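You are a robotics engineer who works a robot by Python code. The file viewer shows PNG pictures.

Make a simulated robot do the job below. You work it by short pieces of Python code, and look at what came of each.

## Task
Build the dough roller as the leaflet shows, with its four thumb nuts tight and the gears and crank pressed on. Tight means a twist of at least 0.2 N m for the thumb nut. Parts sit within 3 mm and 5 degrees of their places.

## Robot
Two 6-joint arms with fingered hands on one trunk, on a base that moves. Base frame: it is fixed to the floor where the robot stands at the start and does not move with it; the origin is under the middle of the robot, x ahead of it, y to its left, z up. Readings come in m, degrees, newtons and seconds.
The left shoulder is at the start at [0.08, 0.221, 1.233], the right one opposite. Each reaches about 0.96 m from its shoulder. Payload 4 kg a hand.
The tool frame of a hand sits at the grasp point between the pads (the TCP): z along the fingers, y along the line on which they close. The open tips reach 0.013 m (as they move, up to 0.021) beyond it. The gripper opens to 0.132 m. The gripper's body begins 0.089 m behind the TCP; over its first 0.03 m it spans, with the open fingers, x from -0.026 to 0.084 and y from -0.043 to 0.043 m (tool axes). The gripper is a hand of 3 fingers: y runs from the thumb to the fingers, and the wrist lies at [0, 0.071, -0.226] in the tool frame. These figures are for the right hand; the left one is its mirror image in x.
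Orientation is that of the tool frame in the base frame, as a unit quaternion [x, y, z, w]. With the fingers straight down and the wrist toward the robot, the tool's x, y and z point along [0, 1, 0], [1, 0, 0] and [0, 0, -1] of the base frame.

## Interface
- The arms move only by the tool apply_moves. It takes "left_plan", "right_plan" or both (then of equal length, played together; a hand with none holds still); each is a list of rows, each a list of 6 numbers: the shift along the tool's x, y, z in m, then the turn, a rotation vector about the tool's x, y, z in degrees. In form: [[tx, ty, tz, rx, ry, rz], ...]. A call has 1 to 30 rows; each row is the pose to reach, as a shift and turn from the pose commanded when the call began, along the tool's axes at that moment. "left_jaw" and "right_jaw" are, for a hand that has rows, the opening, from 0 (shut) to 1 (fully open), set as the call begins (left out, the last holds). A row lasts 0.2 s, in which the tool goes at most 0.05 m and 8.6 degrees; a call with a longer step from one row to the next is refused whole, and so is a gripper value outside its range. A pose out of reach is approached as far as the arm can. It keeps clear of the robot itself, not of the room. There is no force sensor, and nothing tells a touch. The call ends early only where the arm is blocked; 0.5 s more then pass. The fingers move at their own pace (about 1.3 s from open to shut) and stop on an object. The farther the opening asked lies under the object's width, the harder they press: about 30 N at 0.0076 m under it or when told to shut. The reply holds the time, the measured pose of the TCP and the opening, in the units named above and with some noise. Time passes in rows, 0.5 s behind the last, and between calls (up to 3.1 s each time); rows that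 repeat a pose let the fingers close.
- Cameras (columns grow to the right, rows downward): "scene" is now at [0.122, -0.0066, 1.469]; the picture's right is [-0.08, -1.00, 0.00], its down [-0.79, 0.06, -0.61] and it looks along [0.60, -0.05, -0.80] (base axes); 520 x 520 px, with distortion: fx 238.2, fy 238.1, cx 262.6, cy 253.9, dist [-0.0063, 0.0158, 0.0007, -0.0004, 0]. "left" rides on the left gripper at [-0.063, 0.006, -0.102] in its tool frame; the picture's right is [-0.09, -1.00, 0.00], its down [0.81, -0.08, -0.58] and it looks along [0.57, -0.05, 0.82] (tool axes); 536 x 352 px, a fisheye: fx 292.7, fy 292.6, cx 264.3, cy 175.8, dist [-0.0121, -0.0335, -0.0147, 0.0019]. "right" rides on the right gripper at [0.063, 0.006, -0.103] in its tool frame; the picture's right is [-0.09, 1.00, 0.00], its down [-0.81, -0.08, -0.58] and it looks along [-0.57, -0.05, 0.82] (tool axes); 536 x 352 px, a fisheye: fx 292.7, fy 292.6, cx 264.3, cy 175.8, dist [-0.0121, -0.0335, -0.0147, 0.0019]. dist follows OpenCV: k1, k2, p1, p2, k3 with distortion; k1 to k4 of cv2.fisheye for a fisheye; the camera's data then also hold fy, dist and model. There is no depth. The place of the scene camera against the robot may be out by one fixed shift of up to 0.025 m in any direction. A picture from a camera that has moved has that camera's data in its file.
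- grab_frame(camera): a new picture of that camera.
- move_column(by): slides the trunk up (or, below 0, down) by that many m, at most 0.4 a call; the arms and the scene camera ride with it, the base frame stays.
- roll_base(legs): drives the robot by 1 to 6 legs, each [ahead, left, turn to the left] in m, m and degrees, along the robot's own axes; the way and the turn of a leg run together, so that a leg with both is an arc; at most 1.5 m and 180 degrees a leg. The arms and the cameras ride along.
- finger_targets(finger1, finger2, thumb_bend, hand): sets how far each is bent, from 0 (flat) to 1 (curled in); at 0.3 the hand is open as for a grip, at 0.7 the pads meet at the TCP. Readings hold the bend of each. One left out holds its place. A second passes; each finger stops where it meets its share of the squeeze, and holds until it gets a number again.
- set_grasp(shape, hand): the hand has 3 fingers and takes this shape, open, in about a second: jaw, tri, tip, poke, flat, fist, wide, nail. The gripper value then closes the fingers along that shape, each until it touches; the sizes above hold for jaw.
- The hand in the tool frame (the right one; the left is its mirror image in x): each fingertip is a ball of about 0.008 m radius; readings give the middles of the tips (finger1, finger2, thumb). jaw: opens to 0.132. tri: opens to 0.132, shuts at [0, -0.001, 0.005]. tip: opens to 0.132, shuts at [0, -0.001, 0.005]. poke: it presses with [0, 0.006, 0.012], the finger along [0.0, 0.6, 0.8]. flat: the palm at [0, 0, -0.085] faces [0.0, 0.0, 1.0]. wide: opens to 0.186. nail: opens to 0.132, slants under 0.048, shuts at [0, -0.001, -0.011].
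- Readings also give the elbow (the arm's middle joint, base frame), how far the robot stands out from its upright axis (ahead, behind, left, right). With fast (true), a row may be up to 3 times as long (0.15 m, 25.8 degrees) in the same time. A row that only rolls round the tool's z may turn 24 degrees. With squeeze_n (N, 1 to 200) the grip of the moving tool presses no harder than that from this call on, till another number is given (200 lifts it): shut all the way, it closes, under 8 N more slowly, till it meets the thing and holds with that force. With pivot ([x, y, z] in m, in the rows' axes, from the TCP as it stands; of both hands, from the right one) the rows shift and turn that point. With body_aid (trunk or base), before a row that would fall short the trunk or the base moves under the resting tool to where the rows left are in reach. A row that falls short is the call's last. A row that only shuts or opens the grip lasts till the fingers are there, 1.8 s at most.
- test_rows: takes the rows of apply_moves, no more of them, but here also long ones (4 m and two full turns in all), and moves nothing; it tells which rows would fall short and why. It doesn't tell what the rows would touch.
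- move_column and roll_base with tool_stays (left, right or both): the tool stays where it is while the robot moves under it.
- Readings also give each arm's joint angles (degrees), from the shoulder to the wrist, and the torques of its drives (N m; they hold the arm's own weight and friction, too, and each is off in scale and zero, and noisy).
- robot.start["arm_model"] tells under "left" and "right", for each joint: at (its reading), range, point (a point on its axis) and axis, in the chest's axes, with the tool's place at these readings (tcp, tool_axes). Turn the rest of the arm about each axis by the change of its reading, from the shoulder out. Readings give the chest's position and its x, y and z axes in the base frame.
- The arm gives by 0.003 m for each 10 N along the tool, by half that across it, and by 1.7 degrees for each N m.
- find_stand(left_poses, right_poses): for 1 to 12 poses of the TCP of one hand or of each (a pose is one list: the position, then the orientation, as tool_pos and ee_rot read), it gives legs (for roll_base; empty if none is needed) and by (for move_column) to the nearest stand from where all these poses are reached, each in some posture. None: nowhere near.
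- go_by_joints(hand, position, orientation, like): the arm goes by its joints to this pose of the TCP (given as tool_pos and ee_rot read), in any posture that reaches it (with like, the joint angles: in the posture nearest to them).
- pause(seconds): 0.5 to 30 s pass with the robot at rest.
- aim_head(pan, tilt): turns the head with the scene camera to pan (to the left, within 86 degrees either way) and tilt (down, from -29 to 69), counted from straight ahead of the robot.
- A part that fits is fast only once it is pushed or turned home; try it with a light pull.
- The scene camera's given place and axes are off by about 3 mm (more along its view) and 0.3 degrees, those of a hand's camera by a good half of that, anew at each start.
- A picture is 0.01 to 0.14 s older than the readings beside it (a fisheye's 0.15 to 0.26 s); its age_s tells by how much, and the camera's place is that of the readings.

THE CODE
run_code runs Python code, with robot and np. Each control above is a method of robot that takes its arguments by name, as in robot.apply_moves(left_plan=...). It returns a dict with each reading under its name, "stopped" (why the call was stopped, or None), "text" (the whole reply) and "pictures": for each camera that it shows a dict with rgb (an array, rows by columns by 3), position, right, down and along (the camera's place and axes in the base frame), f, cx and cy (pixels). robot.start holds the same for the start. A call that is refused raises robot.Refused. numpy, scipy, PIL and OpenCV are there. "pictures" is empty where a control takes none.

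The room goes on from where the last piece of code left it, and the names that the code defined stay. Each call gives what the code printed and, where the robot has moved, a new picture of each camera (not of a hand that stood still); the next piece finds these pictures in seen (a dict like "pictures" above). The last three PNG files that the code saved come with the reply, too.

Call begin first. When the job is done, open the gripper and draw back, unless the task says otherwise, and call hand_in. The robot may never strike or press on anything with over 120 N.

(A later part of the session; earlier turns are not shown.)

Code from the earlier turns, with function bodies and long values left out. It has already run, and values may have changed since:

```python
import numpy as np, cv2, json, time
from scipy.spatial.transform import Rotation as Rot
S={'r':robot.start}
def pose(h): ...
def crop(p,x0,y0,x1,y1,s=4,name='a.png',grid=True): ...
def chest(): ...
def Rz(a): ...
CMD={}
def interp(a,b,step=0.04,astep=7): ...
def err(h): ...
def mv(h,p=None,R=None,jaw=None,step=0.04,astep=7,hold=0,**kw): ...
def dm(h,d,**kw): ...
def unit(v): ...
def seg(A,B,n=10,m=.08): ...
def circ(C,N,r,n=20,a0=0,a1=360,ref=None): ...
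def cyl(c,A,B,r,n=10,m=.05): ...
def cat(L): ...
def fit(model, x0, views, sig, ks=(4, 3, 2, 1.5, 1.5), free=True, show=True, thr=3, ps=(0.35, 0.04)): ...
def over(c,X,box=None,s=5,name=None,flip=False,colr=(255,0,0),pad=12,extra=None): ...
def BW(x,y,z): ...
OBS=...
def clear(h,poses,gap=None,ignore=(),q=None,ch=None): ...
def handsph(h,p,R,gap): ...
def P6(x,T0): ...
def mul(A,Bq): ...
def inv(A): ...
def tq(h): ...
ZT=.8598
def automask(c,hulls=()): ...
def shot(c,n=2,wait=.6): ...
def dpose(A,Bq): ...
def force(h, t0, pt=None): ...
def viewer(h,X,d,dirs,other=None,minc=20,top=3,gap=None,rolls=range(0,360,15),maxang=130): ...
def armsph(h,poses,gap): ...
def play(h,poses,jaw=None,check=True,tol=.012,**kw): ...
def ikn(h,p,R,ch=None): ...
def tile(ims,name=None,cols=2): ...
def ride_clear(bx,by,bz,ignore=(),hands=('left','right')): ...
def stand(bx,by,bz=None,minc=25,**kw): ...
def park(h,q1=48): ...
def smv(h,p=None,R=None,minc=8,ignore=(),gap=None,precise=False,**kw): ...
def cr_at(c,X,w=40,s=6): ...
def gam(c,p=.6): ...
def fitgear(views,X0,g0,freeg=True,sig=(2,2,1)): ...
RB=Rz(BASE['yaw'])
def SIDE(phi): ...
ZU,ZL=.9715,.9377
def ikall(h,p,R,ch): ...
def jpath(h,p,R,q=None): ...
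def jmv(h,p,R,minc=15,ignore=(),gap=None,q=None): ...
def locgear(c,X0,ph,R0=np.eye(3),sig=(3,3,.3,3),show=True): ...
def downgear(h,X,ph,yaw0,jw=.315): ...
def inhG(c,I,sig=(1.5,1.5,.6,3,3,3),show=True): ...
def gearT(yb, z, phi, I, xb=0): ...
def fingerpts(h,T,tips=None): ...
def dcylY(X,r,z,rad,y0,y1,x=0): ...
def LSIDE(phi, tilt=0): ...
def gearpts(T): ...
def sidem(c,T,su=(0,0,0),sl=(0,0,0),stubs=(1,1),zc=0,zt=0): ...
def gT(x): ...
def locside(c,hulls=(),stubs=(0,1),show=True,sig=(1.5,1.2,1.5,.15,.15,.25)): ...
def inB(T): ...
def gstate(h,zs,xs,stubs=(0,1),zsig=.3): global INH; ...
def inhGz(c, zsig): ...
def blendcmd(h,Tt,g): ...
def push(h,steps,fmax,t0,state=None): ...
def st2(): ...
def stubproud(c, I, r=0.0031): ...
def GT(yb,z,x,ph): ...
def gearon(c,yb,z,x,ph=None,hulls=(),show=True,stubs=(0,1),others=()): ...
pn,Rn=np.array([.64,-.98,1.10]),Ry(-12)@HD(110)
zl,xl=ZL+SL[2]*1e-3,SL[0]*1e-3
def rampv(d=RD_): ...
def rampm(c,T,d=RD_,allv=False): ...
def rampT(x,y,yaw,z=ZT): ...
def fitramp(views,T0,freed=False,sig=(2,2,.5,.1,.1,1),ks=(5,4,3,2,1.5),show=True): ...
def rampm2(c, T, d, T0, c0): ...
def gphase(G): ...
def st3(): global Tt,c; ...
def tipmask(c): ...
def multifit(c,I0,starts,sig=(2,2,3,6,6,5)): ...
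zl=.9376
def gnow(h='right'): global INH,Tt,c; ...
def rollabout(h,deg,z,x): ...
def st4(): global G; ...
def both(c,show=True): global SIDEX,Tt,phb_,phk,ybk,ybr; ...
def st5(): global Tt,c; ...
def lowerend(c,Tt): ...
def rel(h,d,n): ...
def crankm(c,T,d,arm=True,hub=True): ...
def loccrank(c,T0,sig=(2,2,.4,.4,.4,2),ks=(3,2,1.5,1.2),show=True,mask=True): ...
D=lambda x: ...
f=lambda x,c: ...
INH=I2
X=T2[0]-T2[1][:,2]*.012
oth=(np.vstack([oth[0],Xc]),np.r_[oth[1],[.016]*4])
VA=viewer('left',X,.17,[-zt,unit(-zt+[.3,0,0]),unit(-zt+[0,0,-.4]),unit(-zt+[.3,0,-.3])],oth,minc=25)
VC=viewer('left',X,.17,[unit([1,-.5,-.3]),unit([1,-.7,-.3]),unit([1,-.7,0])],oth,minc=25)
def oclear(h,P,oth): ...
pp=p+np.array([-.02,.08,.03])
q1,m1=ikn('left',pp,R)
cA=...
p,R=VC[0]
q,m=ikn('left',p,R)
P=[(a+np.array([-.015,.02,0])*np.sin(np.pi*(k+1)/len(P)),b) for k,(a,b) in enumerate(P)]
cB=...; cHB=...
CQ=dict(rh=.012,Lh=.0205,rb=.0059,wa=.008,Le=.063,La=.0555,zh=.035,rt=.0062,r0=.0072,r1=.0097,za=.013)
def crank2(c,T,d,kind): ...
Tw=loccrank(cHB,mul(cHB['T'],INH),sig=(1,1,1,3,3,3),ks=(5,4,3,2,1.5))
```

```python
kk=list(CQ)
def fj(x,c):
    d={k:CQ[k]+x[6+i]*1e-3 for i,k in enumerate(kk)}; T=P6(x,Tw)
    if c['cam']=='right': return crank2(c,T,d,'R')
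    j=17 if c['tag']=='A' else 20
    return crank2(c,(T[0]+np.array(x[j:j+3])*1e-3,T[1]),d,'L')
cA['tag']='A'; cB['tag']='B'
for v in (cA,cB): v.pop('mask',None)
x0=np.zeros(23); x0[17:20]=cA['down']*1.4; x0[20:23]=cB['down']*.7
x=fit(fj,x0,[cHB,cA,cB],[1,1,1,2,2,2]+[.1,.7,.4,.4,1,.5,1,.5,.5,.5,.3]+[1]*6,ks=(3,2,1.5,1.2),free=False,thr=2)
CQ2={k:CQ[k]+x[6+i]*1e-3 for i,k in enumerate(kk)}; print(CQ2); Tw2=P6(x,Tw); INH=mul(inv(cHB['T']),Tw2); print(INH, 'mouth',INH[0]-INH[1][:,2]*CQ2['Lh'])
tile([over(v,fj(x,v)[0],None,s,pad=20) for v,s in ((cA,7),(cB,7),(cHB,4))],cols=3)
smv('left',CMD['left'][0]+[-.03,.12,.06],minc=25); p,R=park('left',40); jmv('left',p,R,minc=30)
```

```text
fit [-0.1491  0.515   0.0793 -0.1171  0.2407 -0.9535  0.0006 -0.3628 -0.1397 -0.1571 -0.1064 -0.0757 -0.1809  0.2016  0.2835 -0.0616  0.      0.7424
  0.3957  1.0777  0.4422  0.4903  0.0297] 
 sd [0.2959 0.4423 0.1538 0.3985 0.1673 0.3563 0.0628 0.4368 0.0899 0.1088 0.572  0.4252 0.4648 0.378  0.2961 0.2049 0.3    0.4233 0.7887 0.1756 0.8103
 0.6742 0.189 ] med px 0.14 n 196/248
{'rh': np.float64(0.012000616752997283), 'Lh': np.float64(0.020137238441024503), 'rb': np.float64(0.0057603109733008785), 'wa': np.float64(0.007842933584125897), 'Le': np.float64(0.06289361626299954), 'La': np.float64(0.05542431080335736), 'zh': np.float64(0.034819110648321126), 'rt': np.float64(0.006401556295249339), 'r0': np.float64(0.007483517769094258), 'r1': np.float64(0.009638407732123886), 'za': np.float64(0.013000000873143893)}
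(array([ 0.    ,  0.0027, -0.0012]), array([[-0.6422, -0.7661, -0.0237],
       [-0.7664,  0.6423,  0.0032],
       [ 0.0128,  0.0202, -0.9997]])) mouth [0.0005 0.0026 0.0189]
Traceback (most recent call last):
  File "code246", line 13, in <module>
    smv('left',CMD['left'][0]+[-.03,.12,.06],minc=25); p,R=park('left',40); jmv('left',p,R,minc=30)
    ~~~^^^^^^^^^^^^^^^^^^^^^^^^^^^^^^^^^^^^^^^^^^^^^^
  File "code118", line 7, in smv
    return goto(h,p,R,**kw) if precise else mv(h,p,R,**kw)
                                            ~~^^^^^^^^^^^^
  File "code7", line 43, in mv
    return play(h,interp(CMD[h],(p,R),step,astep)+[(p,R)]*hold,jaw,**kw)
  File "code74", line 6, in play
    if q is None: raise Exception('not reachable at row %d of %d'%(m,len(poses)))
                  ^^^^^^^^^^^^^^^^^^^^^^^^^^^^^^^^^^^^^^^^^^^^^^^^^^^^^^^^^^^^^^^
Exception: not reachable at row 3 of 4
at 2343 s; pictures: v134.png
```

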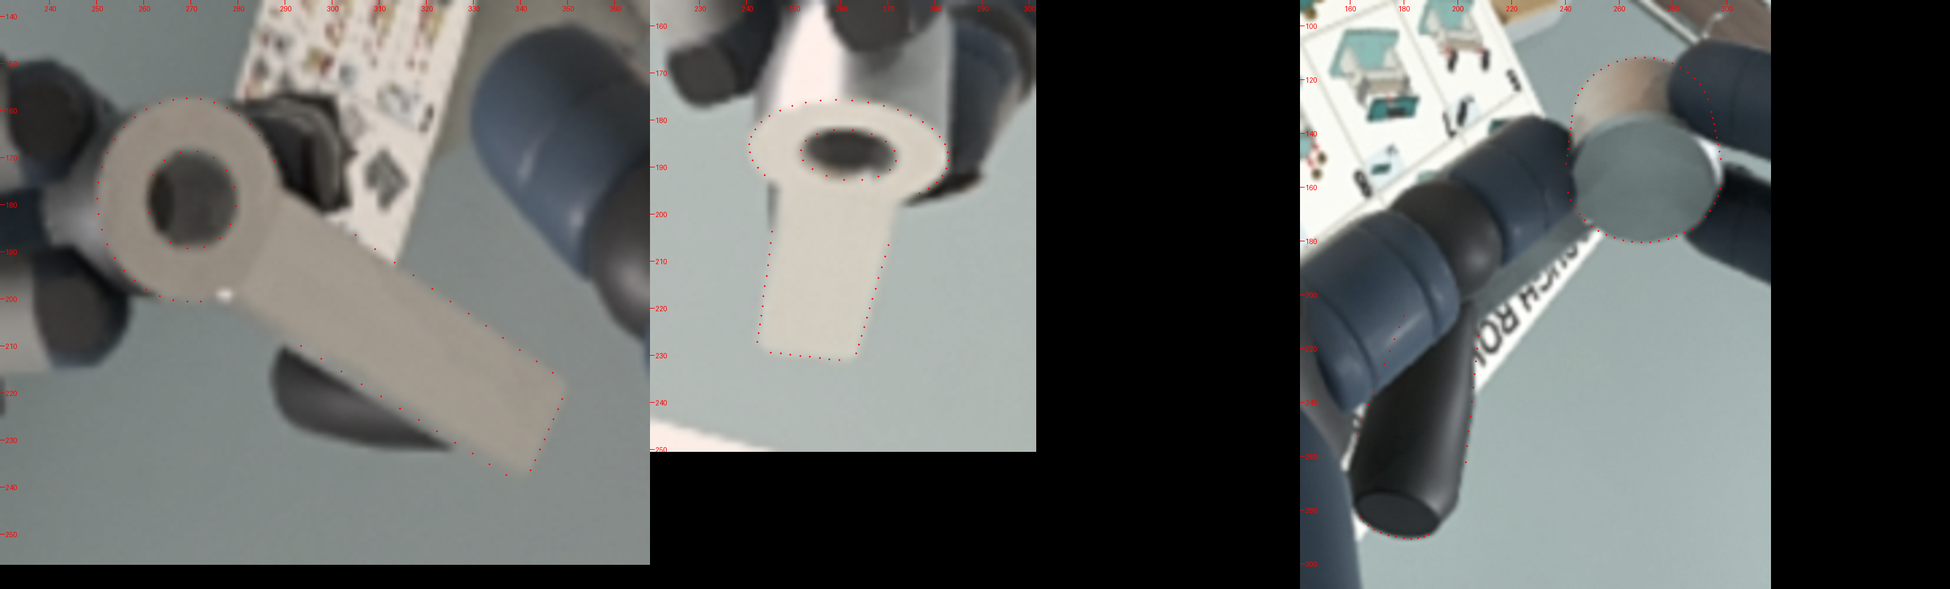

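```python
smv('left',CMD['left'][0]+[-.02,.05,.01],minc=25); p,R=park('left',40); P,q=jpath('left',p,R); print(q,oclear('left',P,oth),clear('left',P))
assert oclear('left',P,oth)>30
jmv('left',p,R,minc=30)
# right: to a neutral pose relative to the chest
pr=pn-np.array([.115,-.715,1.575])+chest()[0]; print(pr)
P,q=jpath('right',pr,Rn); print(q,clear('right',P))
jmv('right',pr,Rn,minc=30)
print(ride_clear(.115,-.715,1.575))
```

```text
[  39.9943   -2.9986    0.      131.9954  -30.0037  -89.9993 -114.9944] 70 [(43, 'pumpR'), (95, 'boardRs'), (150, 'boardR')]
[ 0.6336 -0.4114  1.0993]
[  -3.2211    2.124     0.      113.4801  -38.66    -89.9765 -111.5529] [(119, 'nut0'), (131, 'rod0'), (133, 'top')]
[(173, 'pumpR'), (75, 'nut1')]
at 2351 s; pictures: scene, right, left
```

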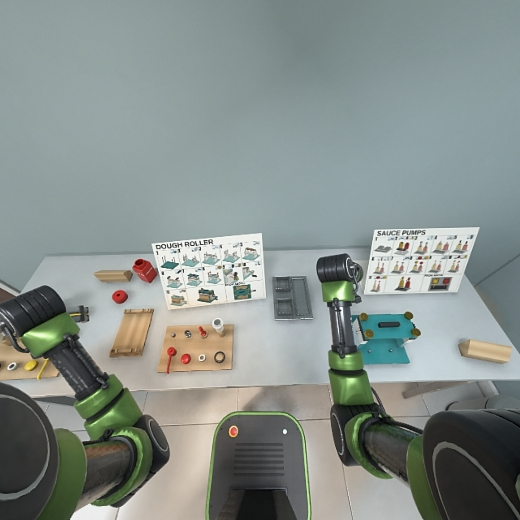

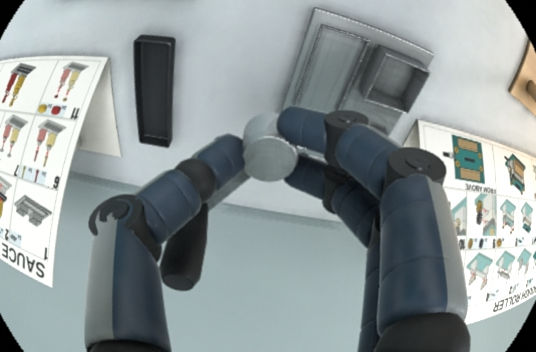

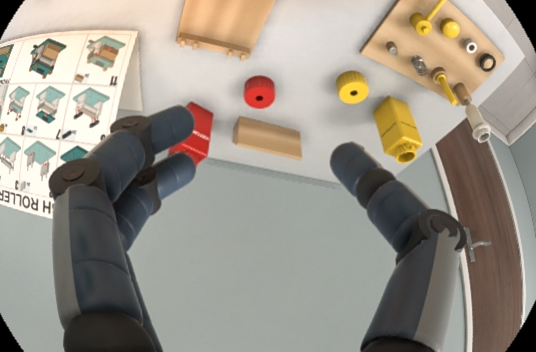

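```python
stand(.115,-.715,1.575); print(chest())
def crankpts(T,I):
    Tc=mul(T,I); return np.array([Tc[0]+Tc[1]@np.array(v) for v in [(0,0,-.01),(.02,0,-.016),(.04,0,-.016),(.057,0,-.016),(.055,0,0),(.055,0,.015),(.055,0,.027)]]),np.array([.016,.01,.01,.011,.01,.01,.011])
def heldclear(P,fn,ignore=()):
    best={}
    for T in P:
        X,r=fn(T)
        for k,(c,yw,hs,zt) in OBS.items():
            if k in ignore: continue
            l=(X-np.r_[c,0])@Rz(yw); v=np.stack([np.abs(l[:,0])-hs[0],np.abs(l[:,1])-hs[1],X[:,2]-zt],1)
            best[k]=min(best.get(k,9),(np.linalg.norm(np.maximum(v,0),axis=1)+np.minimum(v.max(1),0)-r).min())
        best['table']=min(best.get('table',9),(X[:,2]-ZT-r).min())
    return sorted([(round(float(v)*1000),k) for k,v in best.items()])[:3]
for ph in (50,51,53,55):
    T=gearT(-.148,zl,ph,INH,xl); Tc=mul(T,INH); print(ph,'arm dir',np.round(RB.T@Tc[1][:,0],3),ikn('right',*T),clear('right',[T]),heldclear([T],lambda T:crankpts(T,INH)))
T=gearT(-.19,ZL+.04,55,INH); q,m=ikn('right',*T); P,_=jpath('right',*T,q); print(q,m,clear('right',P),heldclear(P,lambda T:crankpts(T,INH)))
```

```text
ride [(173, 'pumpR'), (75, 'nut1')]
base [0.1063, -0.7049, -0.5] [0.1113, -0.7082, 1.5746] [1.0, -0.009, -0.0017] [0.551, 0.29, 0.589, 0.327]
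(array([ 0.1113, -0.7082,  1.5746]), array([[ 1.    ,  0.009 ,  0.0017],
       [-0.009 ,  1.    , -0.0004],
       [-0.0017,  0.0004,  1.    ]]))
50 arm dir [-0.001  0.    -1.   ] (array([  5.4115,  20.4512,   0.    ,  30.7115,  44.9117, -94.3535, -92.4738]), np.float64(20.646479553065205)) [(7, 'ramp2'), (11, 'stub'), (17, 'ramp2b')] [(-3, 'stub'), (10, 'table'), (16, 'gearK')]
51 arm dir [ 0.017  0.    -1.   ] (array([  5.4306,  19.9167,   0.    ,  31.7666,  44.9799, -94.0941, -92.8796]), np.float64(20.905887511241986)) [(6, 'ramp2'), (11, 'stub'), (17, 'ramp2b')] [(-3, 'stub'), (10, 'table'), (16, 'gearK')]
53 arm dir [ 0.052  0.    -0.999] (array([  5.4696,  18.9248,   0.    ,  33.7049,  45.1208, -93.5092, -93.7581]), np.float64(21.490813920138407)) [(6, 'ramp2'), (10, 'stub'), (17, 'ramp2b')] [(-3, 'stub'), (10, 'table'), (16, 'gearK')]
55 arm dir [ 0.087  0.    -0.996] (array([  5.5099,  18.0143,   0.    ,  35.459 ,  45.2706, -92.8533, -94.7093]), np.float64(22.14668522139516)) [(6, 'ramp2'), (10, 'stub'), (17, 'ramp2b')] [(-3, 'stub'), (10, 'table'), (16, 'gearK')]
[  11.3069   12.7136    0.       51.8079   42.8885 -104.2498  -90.5667] 10.750212812612176 [(16, 'ramp2'), (34, 'ramp2b'), (48, 'table')] [(27, 'table'), (39, 'stub'), (58, 'gearK')]
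at 2355 s; pictures: scene, right, left
```

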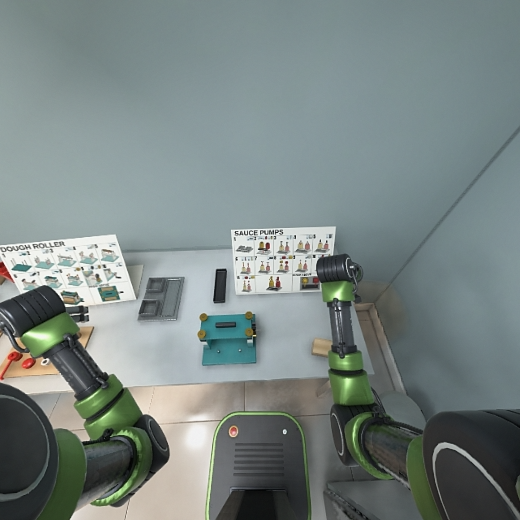

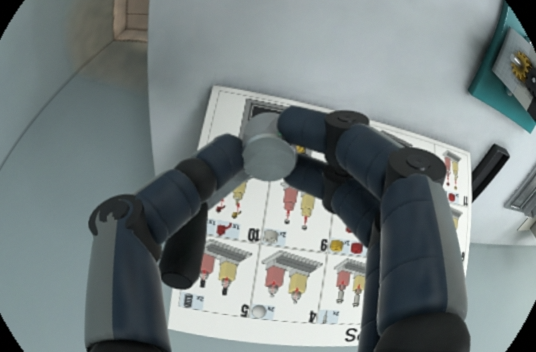

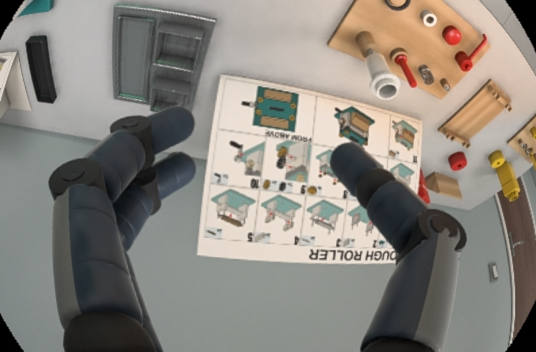

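```python
T=gearT(-.18,ZL+.042,55,INH); q,m=ikn('right',*T); P,_=jpath('right',*T,q); print(q,m,clear('right',P),heldclear(P,lambda T:crankpts(T,INH)))
jmv('right',*T,minc=15,q=q)
def crankhulls(Tc):
    O,R=Tc; a=np.linspace(0,2*np.pi,16,endpoint=False)
    ring=lambda x,z,r:[O+R@np.array([x+r*np.cos(t),r*np.sin(t),z]) for t in a]
    return [np.array(ring(0,.002,.0145)+ring(0,-.022,.0145)),np.array([O+R@np.array([x,y,z]) for x in (0,.065) for y in (-.01,.01) for z in (-.022,-.011)]),np.array(ring(.0555,-.013,.011)+ring(.0555,.037,.012))]
def inhand(c,I0,sig=(.7,.7,1,2,2,2),show=False):
    automask(c); T0=mul(c['T'],I0); f=lambda x,c: crank2(c,P6(x,T0),CQ2,'R'); x=fit(f,[0]*6,[c],sig,ks=(4,3,2,1.5,1.2),free=False,show=show,thr=2)
    inhand.im=over(c,f(x,c)[0],None,4,pad=20); I=mul(inv(c['T']),P6(x,T0)); print('in hand: top',np.round(I[0]*1e3,1),'mouth',np.round((I[0]-I[1][:,2]*.0201)*1e3,1),'axis deg',np.round(np.degrees(I[1][:2,2]),1),'med %.2f'%fit.med); return I
c=shot('right'); I=inhand(c,INH); Tt=locside(c,crankhulls(mul(c['T'],I)),(0,0)); print(dpose(Tt,c['T']))
tile([locside.im,inhand.im])
```

```text
[   9.9497   12.0087    0.       53.184    43.8045 -103.8945  -89.1706] 11.105533480663667 [(22, 'ramp2'), (39, 'ramp2b'), (47, 'stub')] [(29, 'stub'), (29, 'table'), (48, 'gearK')]
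in hand: top [-0.2  2.4 -1.4] mouth [ 0.5  2.4 18.7] axis deg [-2.1 -0.1] med 0.16
fit [-0.4625  1.2598  0.5407  0.0317  0.0252 -0.041 ] 
 sd [0.1175 0.579  0.2073 0.1452 0.1149 0.2479] med px 0.15 n 44/116
(array([ 0.52, -1.25, -0.49]), array([-0.03, -0.03,  0.04]))
at 2360 s; pictures: scene, right, v135.png
```

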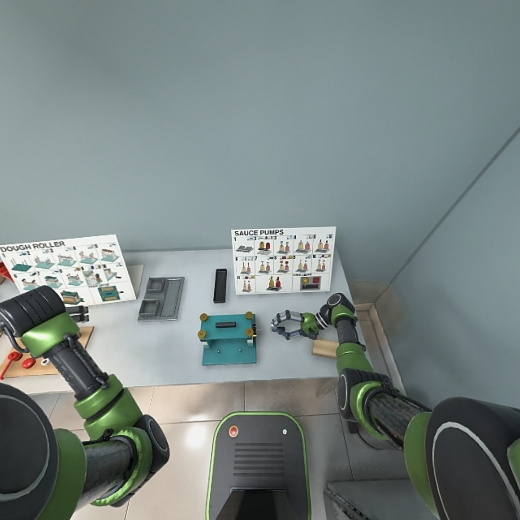

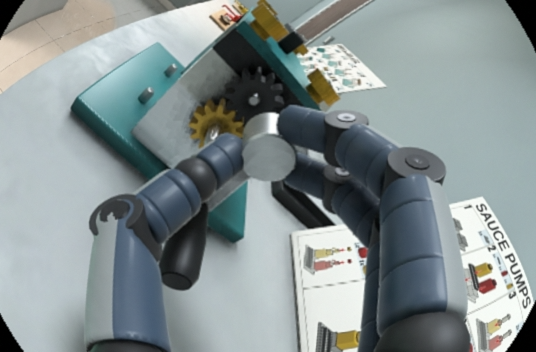

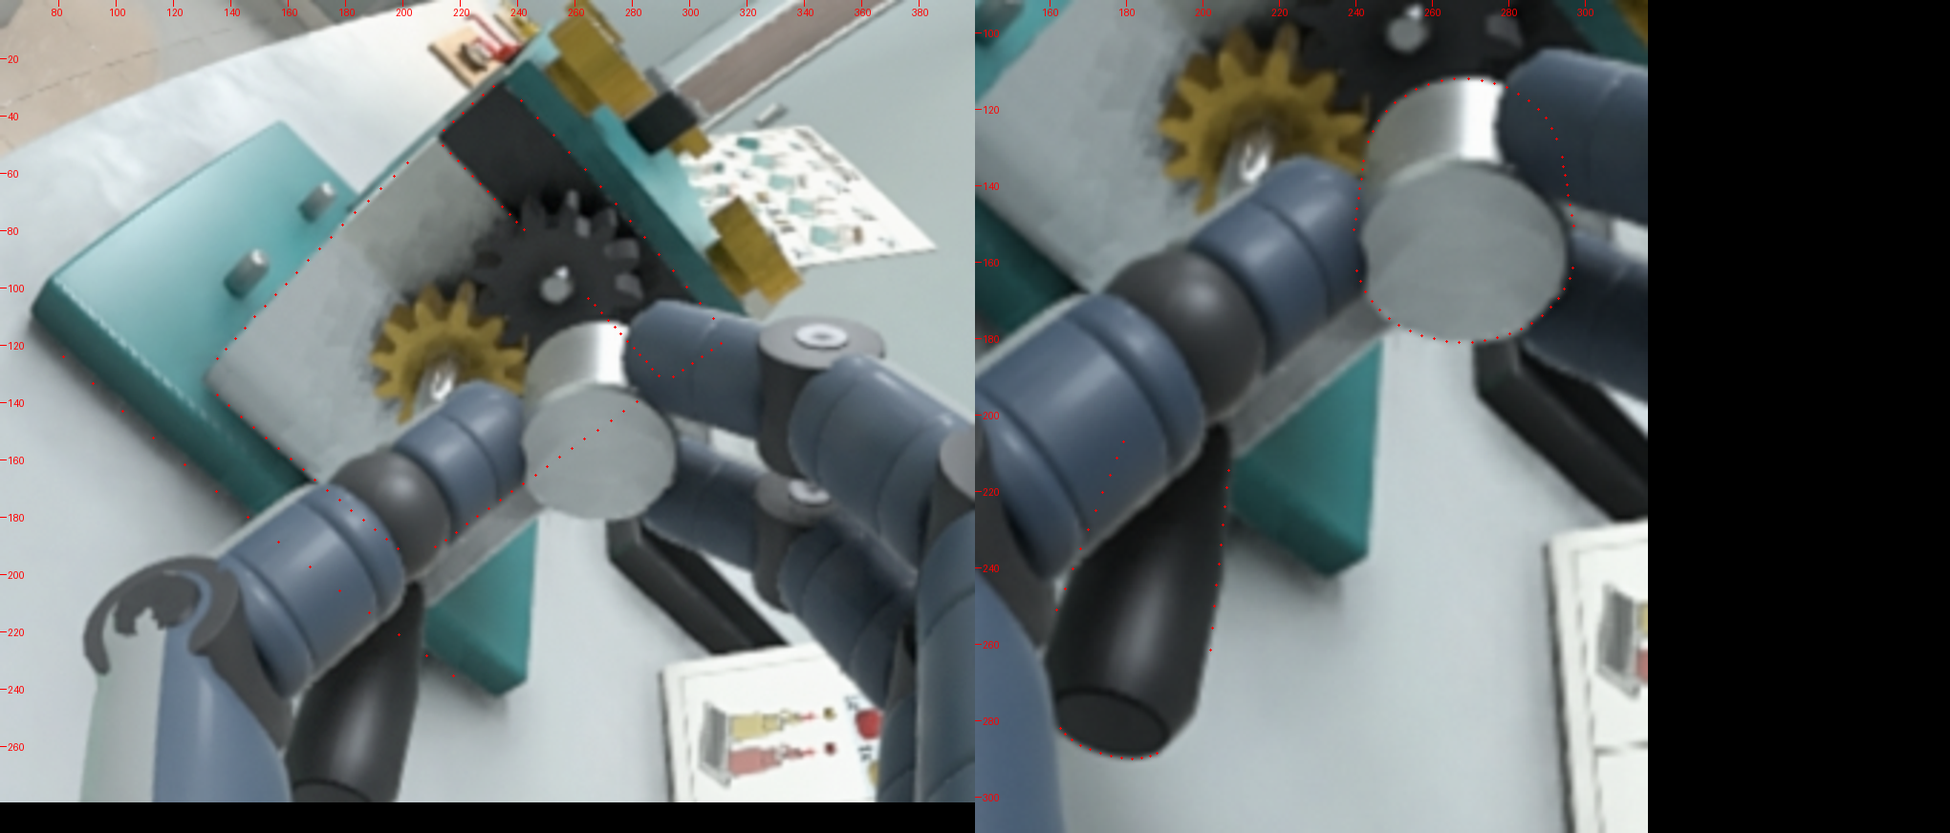

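```python
INH=((INH[0]+I[0])/2,Rot.from_matrix(np.array([INH[1],I[1]])).mean().as_matrix())
CMD['right']=(CMD['right'][0]+.7*(Tt[0]-c['T'][0]),CMD['right'][1])
off=CMD['right'][0]-pose('right')[0]; print(off)
for yb,dz,ph in ((-.156,.03,53),(-.152,.012,51),(-.150,0.001,50.5)):
    T=gearT(yb,zl+dz,ph,INH,xl); print(clear('right',[T]))
    t0=tq('right'); mv('right',*T,step=.008,astep=2); print('F',np.round(force('right',t0),1),err('right')[0])
c=shot('right'); I=inhand(c,INH); Tt=locside(c,crankhulls(mul(c['T'],I)),(0,0)); print(dpose(Tt,c['T']))
def crstate(Tt,I):
    Tc=mul(Tt,I); m=inB((Tc[0]-Tc[1][:,2]*.0201,Tc[1])); a=RB.T@Tc[1][:,2]; ar=RB.T@Tc[1][:,0]
    print('mouth rel. shaft x %.2f z %.2f  y %.1f | top y %.1f| tilt x %.1f z %.1f | arm %.1f'%((m[0]-xl)*1e3,(m[2]-zl)*1e3,m[1]*1e3,inB(Tc)[1]*1e3,np.degrees(a[0]),np.degrees(a[2]),np.degrees(np.arctan2(ar[0],-ar[2]))))
crstate(Tt,I); crstate(Tt,INH)
tile([locside.im,inhand.im])
```

```text
[-0.0023 -0.0038 -0.0037]
[(20, 'stub'), (23, 'ramp2'), (36, 'gearK')]
F [-0.4 -1.   0.2  0.   0.  -0.1] [0.6 2.6 1.4]
[(11, 'ramp2'), (14, 'stub'), (25, 'ramp2b')]
F [ 0.1  0.1 -0.  -0.  -0.  -0.1] [1.1 2.7 2.2]
[(6, 'ramp2'), (13, 'stub'), (18, 'ramp2b')]
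F [-0.2  0.8 -0.1  0.  -0.  -0. ] [-0.7  2.8  1.1]
in hand: top [-0.2  2.7 -1.3] mouth [ 0.4  2.6 18.8] axis deg [-1.5  0.3] med 0.18
fit [-1.8022  0.5942 -0.547   0.0348  0.0534 -0.0763] 
 sd [0.1224 0.3425 0.1195 0.1384 0.1122 0.2292] med px 0.26 n 43/116
(array([ 1.9 , -0.6 ,  0.58]), array([-0.03, -0.05,  0.08]))
mouth rel. shaft x 1.60 z 2.74  y -128.2 | top y -148.3| tilt x 0.2 z 0.3 | arm 0.6
mouth rel. shaft x 1.45 z 2.79  y -128.2 | top y -148.3| tilt x 0.2 z -0.1 | arm 0.4
at 2364 s; pictures: scene, right, v136.png
```

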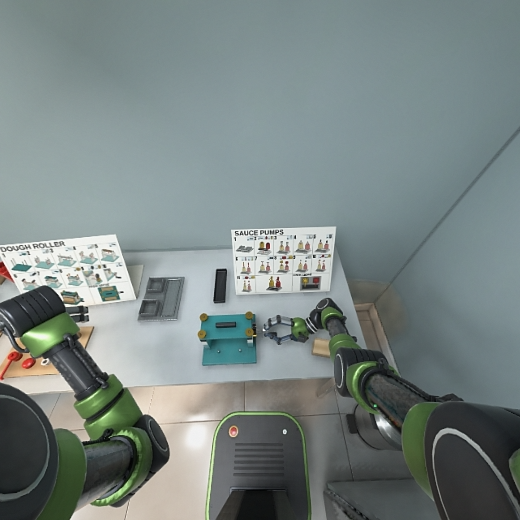

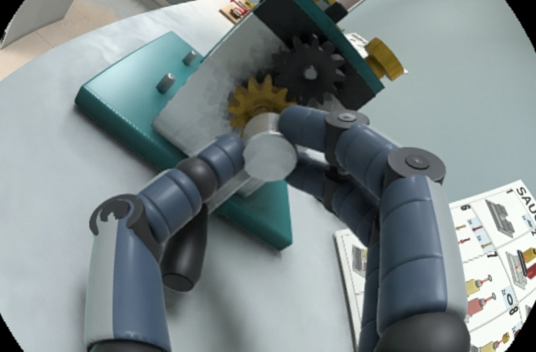

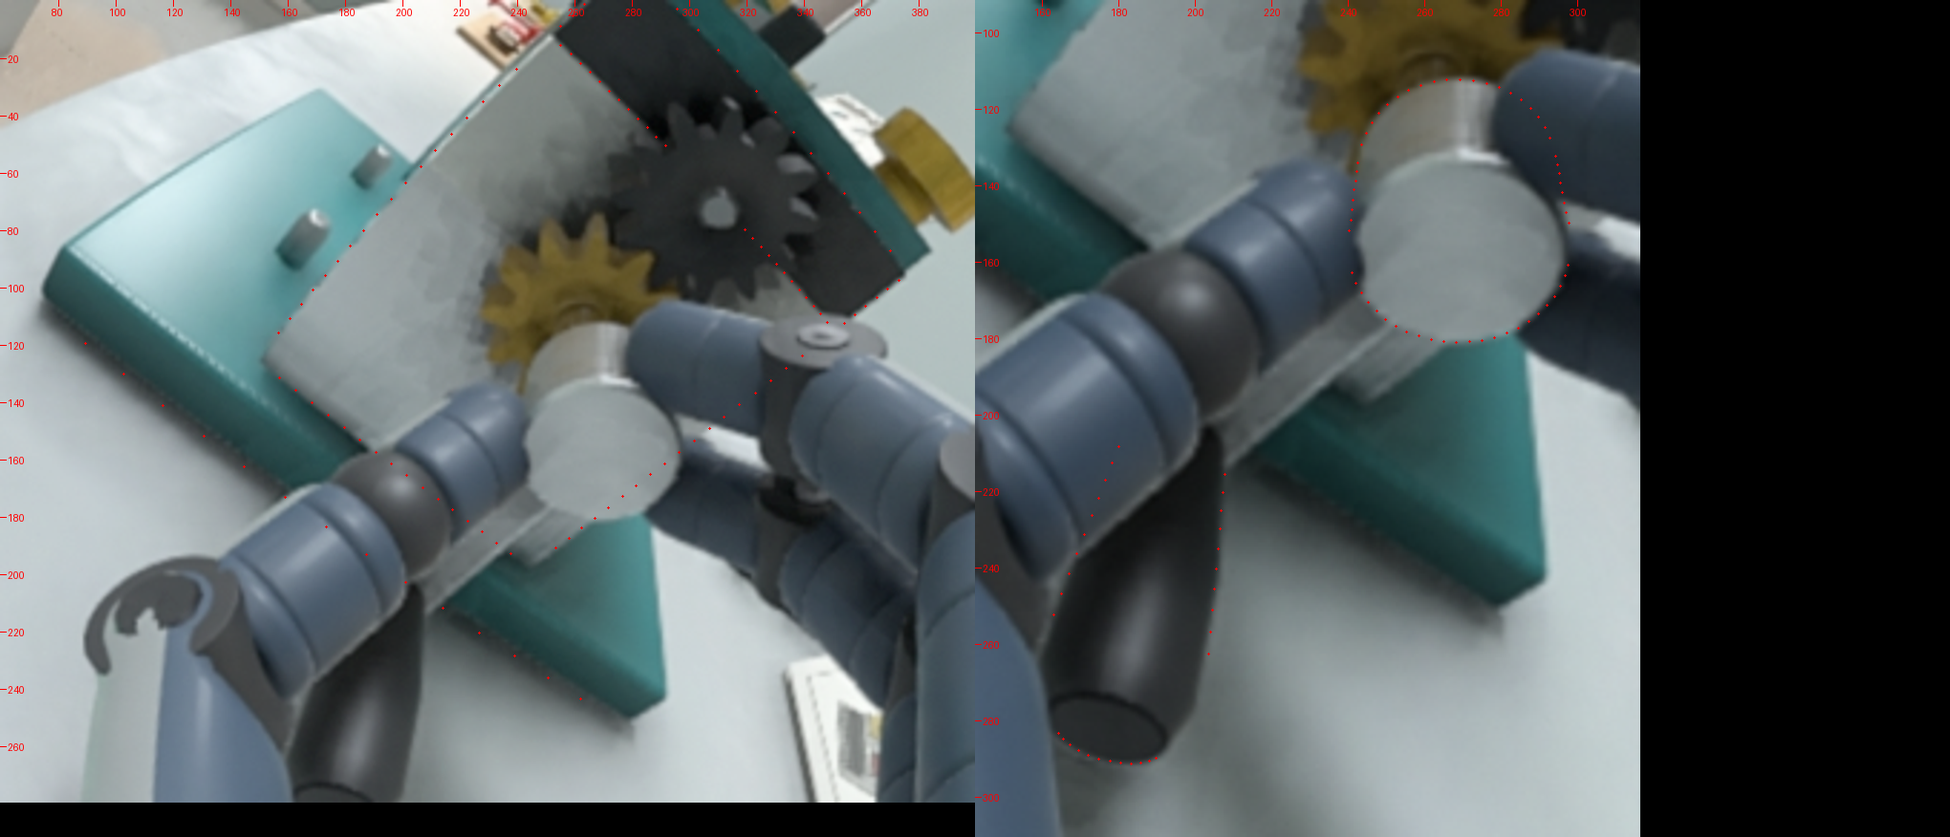

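```python
blendcmd('right',Tt,.9); T=gearT(-.147,zl,50.5,INH,xl); mv('right',*T,step=.003)
c=shot('right'); I=inhand(c,INH); Tt=locside(c,crankhulls(mul(c['T'],I)),(0,0)); crstate(Tt,I); cR=c
X=BW(0,-.122,zl); oth=armsph('right',[CMD['right']],.02); Xc,rc=crankpts(CMD['right'],INH); oth=(np.vstack([oth[0],Xc]),np.r_[oth[1],rc])
VA=viewer('left',X,.18,[unit([1,a,-b]) for a in (0,-.15,.15) for b in (.15,.3,.5)],oth,minc=20,maxang=170)
VB=viewer('left',X,.19,[unit([a,-b,-1]) for a in (0,.2,-.2) for b in (0,.1,-.1)],oth,minc=20,maxang=170)
```

```text
in hand: top [-0.2  2.8 -1.1] mouth [ 0.3  2.6 19. ] axis deg [-1.5  0.6] med 0.14
fit [-0.3728  0.3895 -0.2143  0.0107  0.0911 -0.0552] 
 sd [0.1325 0.3222 0.1171 0.1379 0.1125 0.2255] med px 0.22 n 44/116
mouth rel. shaft x -0.13 z -0.22  y -126.4 | top y -146.5| tilt x 0.3 z 0.5 | arm 0.6
[ 0.4932 -0.7371  0.9611] 13 (22, 'nut3') [ 0.8865  0.133  -0.4432] 120 55
[ 0.4901 -0.7375  0.9517] 10 (21, 'nut3') [ 0.9481  0.1422 -0.2844] 120 57
at 2365 s; pictures: scene
```

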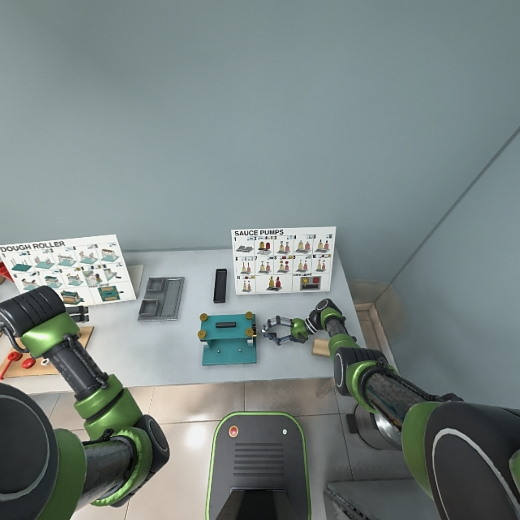

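```python
IL=[INH]
def cst():
    c=shot('right',1,.5); I=inhand(c,IL[-1],sig=(1.5,1.5,2,3,3,3)); IL.append(I); Tt=locside(c,crankhulls(mul(c['T'],I)),(0,0),show=False); crstate(Tt,I); print('   tips',S['r']['right_fingertips']); cst.c=c; cst.T=Tt
t0=tq('right')
push('right',[.003,.002,.002],5,t0,cst)
tile([locside.im,inhand.im])
```

```text
y -142.7 F(base) [ 0.1 -1.7  0.6] M [-0.03 -0.01  0.05] err [-0.5  0.3  0.1]
in hand: top [-0.3  2.8 -0.9] mouth [ 0.2  2.5 19.2] axis deg [-1.3  0.7] med 0.14
mouth rel. shaft x 0.21 z -0.21  y -123.6 | top y -143.7| tilt x 0.3 z 0.7 | arm 0.5
   tips [[0.0119, 0.0135, 0.0048], [-0.0122, 0.0149, 0.0054], [-0.0001, -0.0155, 0.0029]]
y -140.7 F(base) [-0.7 -2.3  0.5] M [ 0.03 -0.01 -0.04] err [-0.9  0.5  1.3]
in hand: top [-0.3  2.8 -1.2] mouth [ 0.6  2.5 18.8] axis deg [-2.6  0.7] med 0.16
mouth rel. shaft x 0.28 z 0.21  y -121.8 | top y -141.9| tilt x 1.3 z -0.2 | arm 0.6
   tips [[0.0119, 0.0135, 0.0048], [-0.0122, 0.0149, 0.0054], [-0.0001, -0.0155, 0.0029]]
y -138.7 F(base) [-0.8 -1.2  1.5] M [-0.05  0.02 -0.  ] err [ 0.8  0.1 -0.1]
in hand: top [-0.5  2.9 -0.9] mouth [ 0.3  2.5 19.2] axis deg [-2.4  1. ] med 0.16
mouth rel. shaft x 0.56 z -0.17  y -118.7 | top y -138.8| tilt x 1.5 z 0.2 | arm 0.7
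   tips [[0.0119, 0.0135, 0.0048], [-0.0122, 0.0149, 0.0054], [-0.0001, -0.0155, 0.0029]]
at 2368 s; pictures: scene, right, v137.png
```

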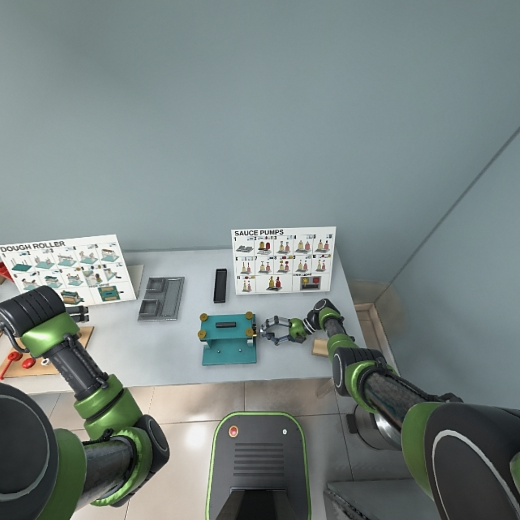

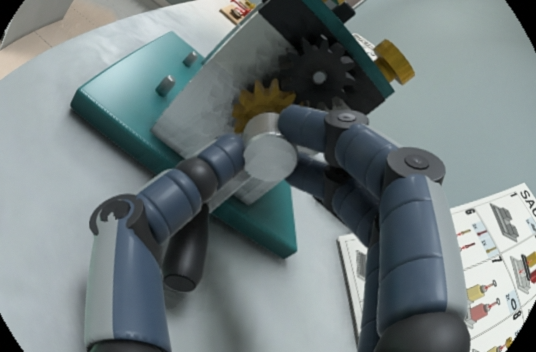

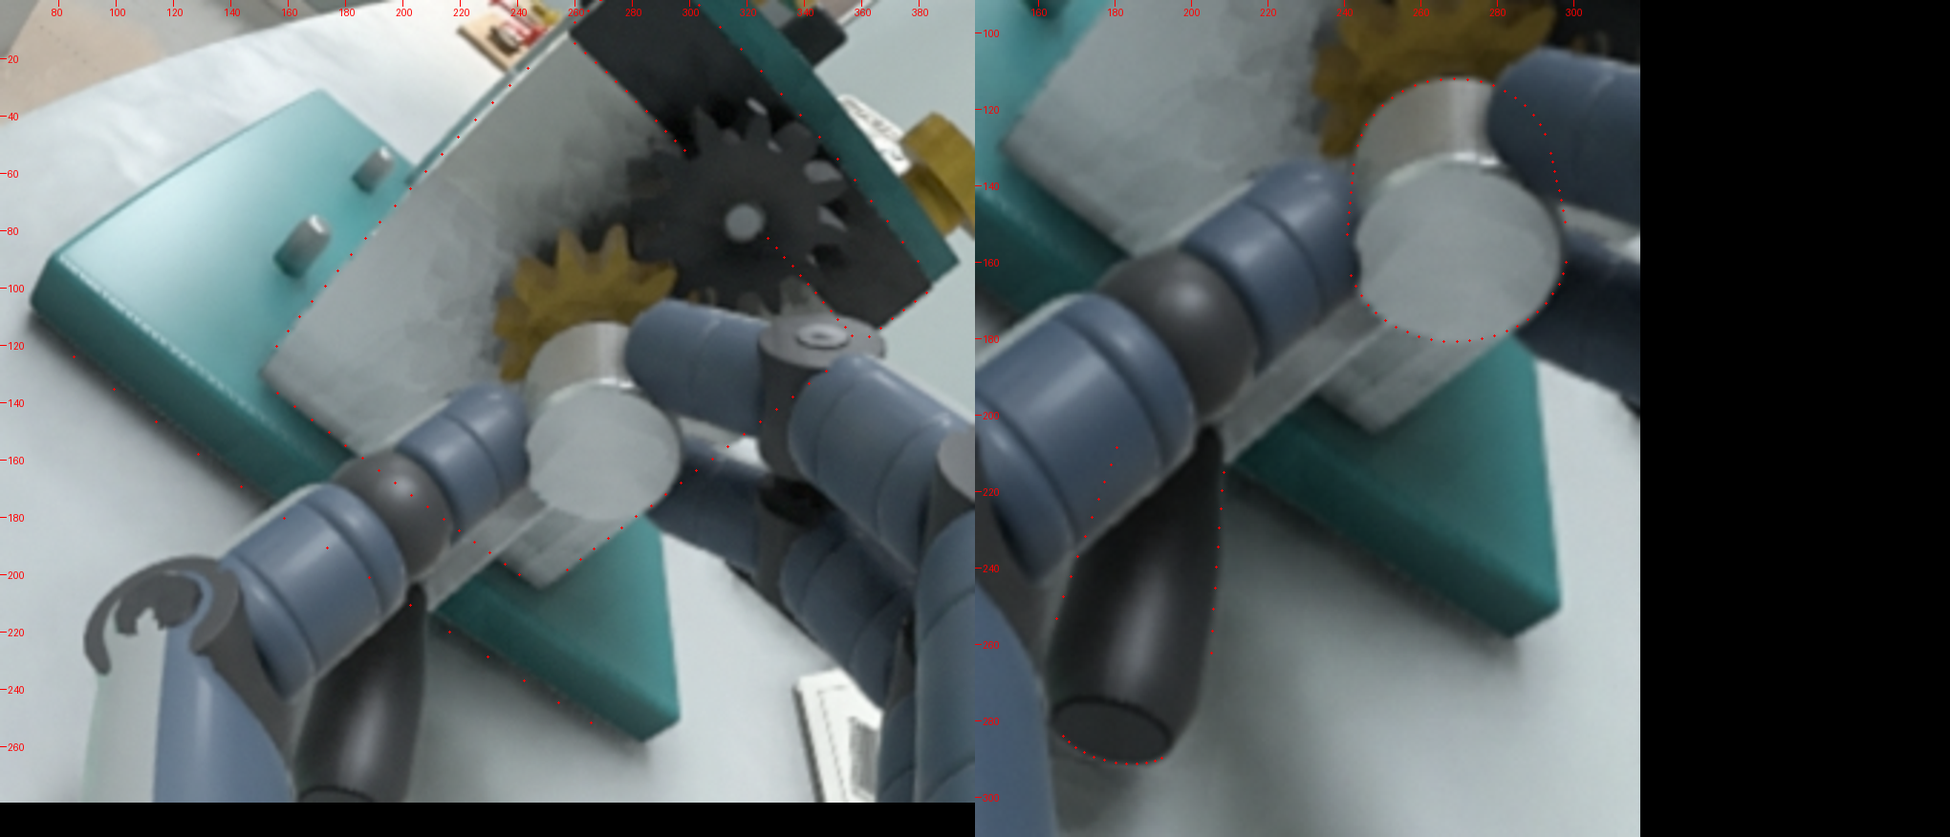

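```python
push('right',[.003,.003,.003],6,t0,cst)
tile([locside.im,inhand.im])
```

```text
y -135.7 F(base) [-1.2 -1.5  2.6] M [-0.01 -0.03 -0.04] err [-0.4  1.1 -0.3]
in hand: top [-0.4  3.4 -1.1] mouth [ 0.2  2.9 19. ] axis deg [-1.8  1.3] med 0.17
mouth rel. shaft x -0.13 z -0.27  y -116.4 | top y -136.5| tilt x 1.1 z 0.7 | arm 2.0
   tips [[0.0119, 0.0135, 0.0048], [-0.0122, 0.0149, 0.0054], [0.0005, -0.0144, 0.0031]]
y -132.7 F(base) [-0.9 -1.6  2.8] M [-0.01  0.05 -0.05] err [-1.8  1.5 -0.1]
in hand: top [-0.5  3.2 -1.4] mouth [ 0.5  2.8 18.6] axis deg [-2.6  1.2] med 0.17
mouth rel. shaft x -0.44 z -0.08  y -113.5 | top y -133.6| tilt x 1.6 z 0.1 | arm 2.1
   tips [[0.0119, 0.0135, 0.0048], [-0.0119, 0.0143, 0.0047], [0.0, -0.0152, 0.003]]
y -129.7 F(base) [-2.2 -2.5  1.7] M [0.02 0.   0.01] err [-0.6  0.9  0.2]
in hand: top [-0.5  3.1 -1.6] mouth [ 0.5  2.7 18.5] axis deg [-2.9  1. ] med 0.15
mouth rel. shaft x -0.22 z 0.04  y -111.5 | top y -131.6| tilt x 1.7 z -0.1 | arm 2.1
   tips [[0.0119, 0.0135, 0.0048], [-0.0119, 0.0143, 0.0047], [0.0, -0.0152, 0.003]]
at 2372 s; pictures: scene, right, v138.png
```

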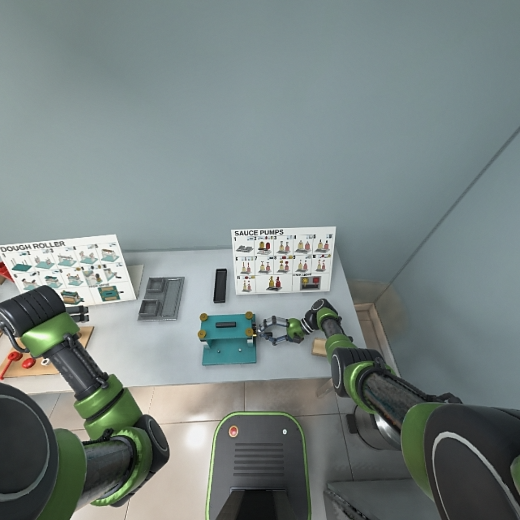

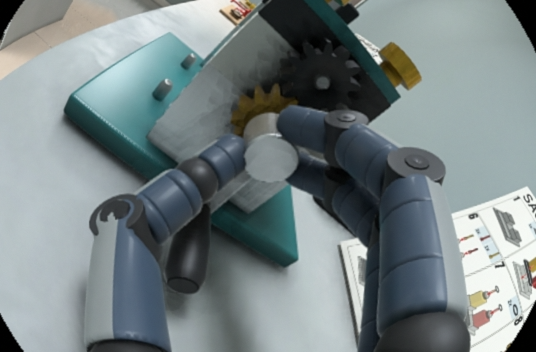

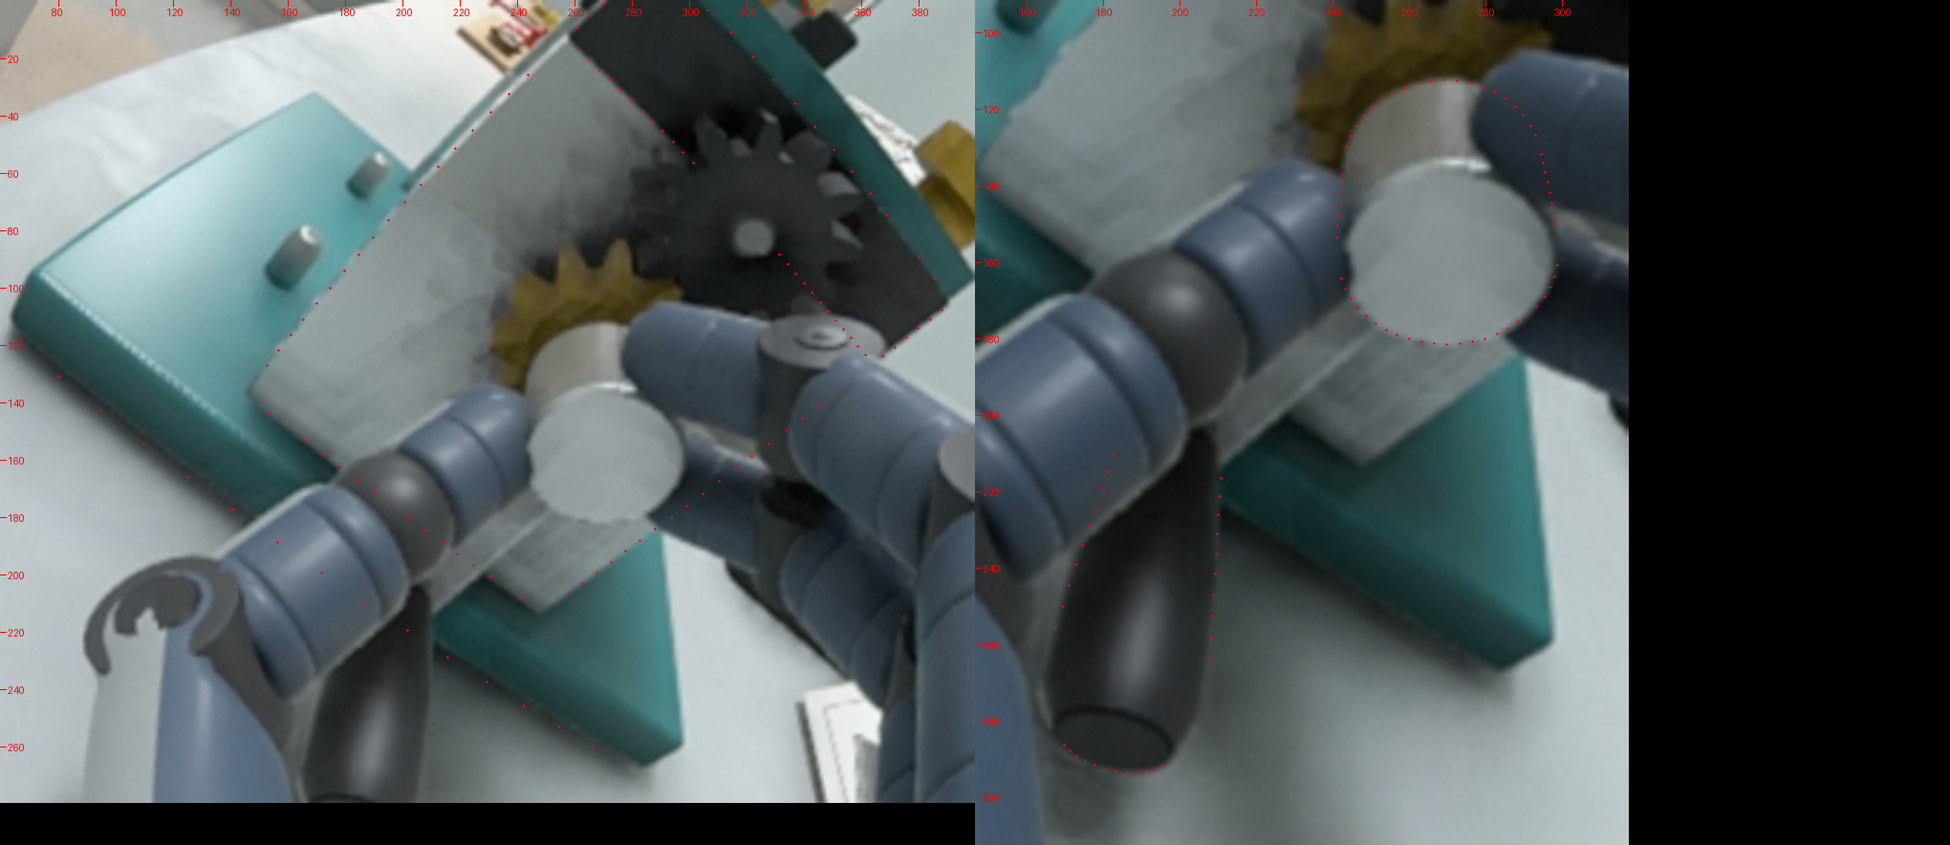

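```python
dm('right',RB@np.array([-.0004,0,.0004]))
push('right',[.002]*6,9,t0,cst)
tile([locside.im,inhand.im])
```

```text
y -127.7 F(base) [-0.8 -1.6 -0. ] M [-0.03  0.02  0.07] err [-0.   1.7 -0.6]
in hand: top [-0.3  2.9 -1.5] mouth [ 0.5  2.5 18.6] axis deg [-2.3  1.3] med 0.17
mouth rel. shaft x -0.23 z 0.42  y -108.4 | top y -128.5| tilt x 1.5 z 0.5 | arm 1.9
   tips [[0.0119, 0.0135, 0.0048], [-0.0119, 0.0143, 0.0047], [-0.0001, -0.0155, 0.0036]]
y -125.7 F(base) [-0.8 -2.3  1.5] M [ 0.02  0.02 -0.06] err [0.5 1.4 0. ]
in hand: top [-0.8  3.3 -1.4] mouth [ 0.2  2.6 18.7] axis deg [-2.8  2.1] med 0.19
mouth rel. shaft x -0.27 z 0.21  y -107.2 | top y -127.3| tilt x 2.3 z 0.8 | arm 0.1
   tips [[0.0119, 0.0135, 0.0048], [-0.0119, 0.0143, 0.0047], [-0.0001, -0.0155, 0.0036]]
y -123.7 F(base) [-0.7 -4.5  0.4] M [ 0.01 -0.02  0.05] err [ 0.5 -0.2  0.1]
in hand: top [-0.8  3.2 -1.6] mouth [ 0.1  2.5 18.5] axis deg [-2.6  2. ] med 0.16
mouth rel. shaft x -0.13 z 0.18  y -107.0 | top y -127.1| tilt x 2.1 z 0.8 | arm 0.3
   tips [[0.0119, 0.0135, 0.0048], [-0.0119, 0.0143, 0.0047], [-0.0001, -0.0155, 0.0036]]
y -121.7 F(base) [-0.6 -6.2  0.3] M [-0.03  0.02  0.08] err [-0.3 -2.4 -1.1]
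in hand: top [-0.8  3.3 -2. ] mouth [ 0.2  2.6 18.1] axis deg [-3.   2.2] med 0.14
mouth rel. shaft x -0.22 z 0.37  y -107.2 | top y -127.3| tilt x 2.4 z 0.7 | arm 0.2
   tips [[0.0119, 0.0135, 0.0048], [-0.0119, 0.0143, 0.0047], [-0.0001, -0.0155, 0.0036]]
y -119.7 F(base) [-1.3 -9.7  0.5] M [-0.03  0.05  0.04] err [-0.2 -4.  -1. ]
in hand: top [-0.8  3.3 -2.7] mouth [ 0.4  2.5 17.4] axis deg [-3.6  2.2] med 0.20
mouth rel. shaft x -0.43 z 0.57  y -107.6 | top y -127.7| tilt x 2.8 z 0.2 | arm 0.2
   tips [[0.0119, 0.0135, 0.0048], [-0.0128, 0.0152, 0.0049], [0.0, -0.0151, 0.0027]]
contact
at 2378 s; pictures: scene, right, v139.png
```

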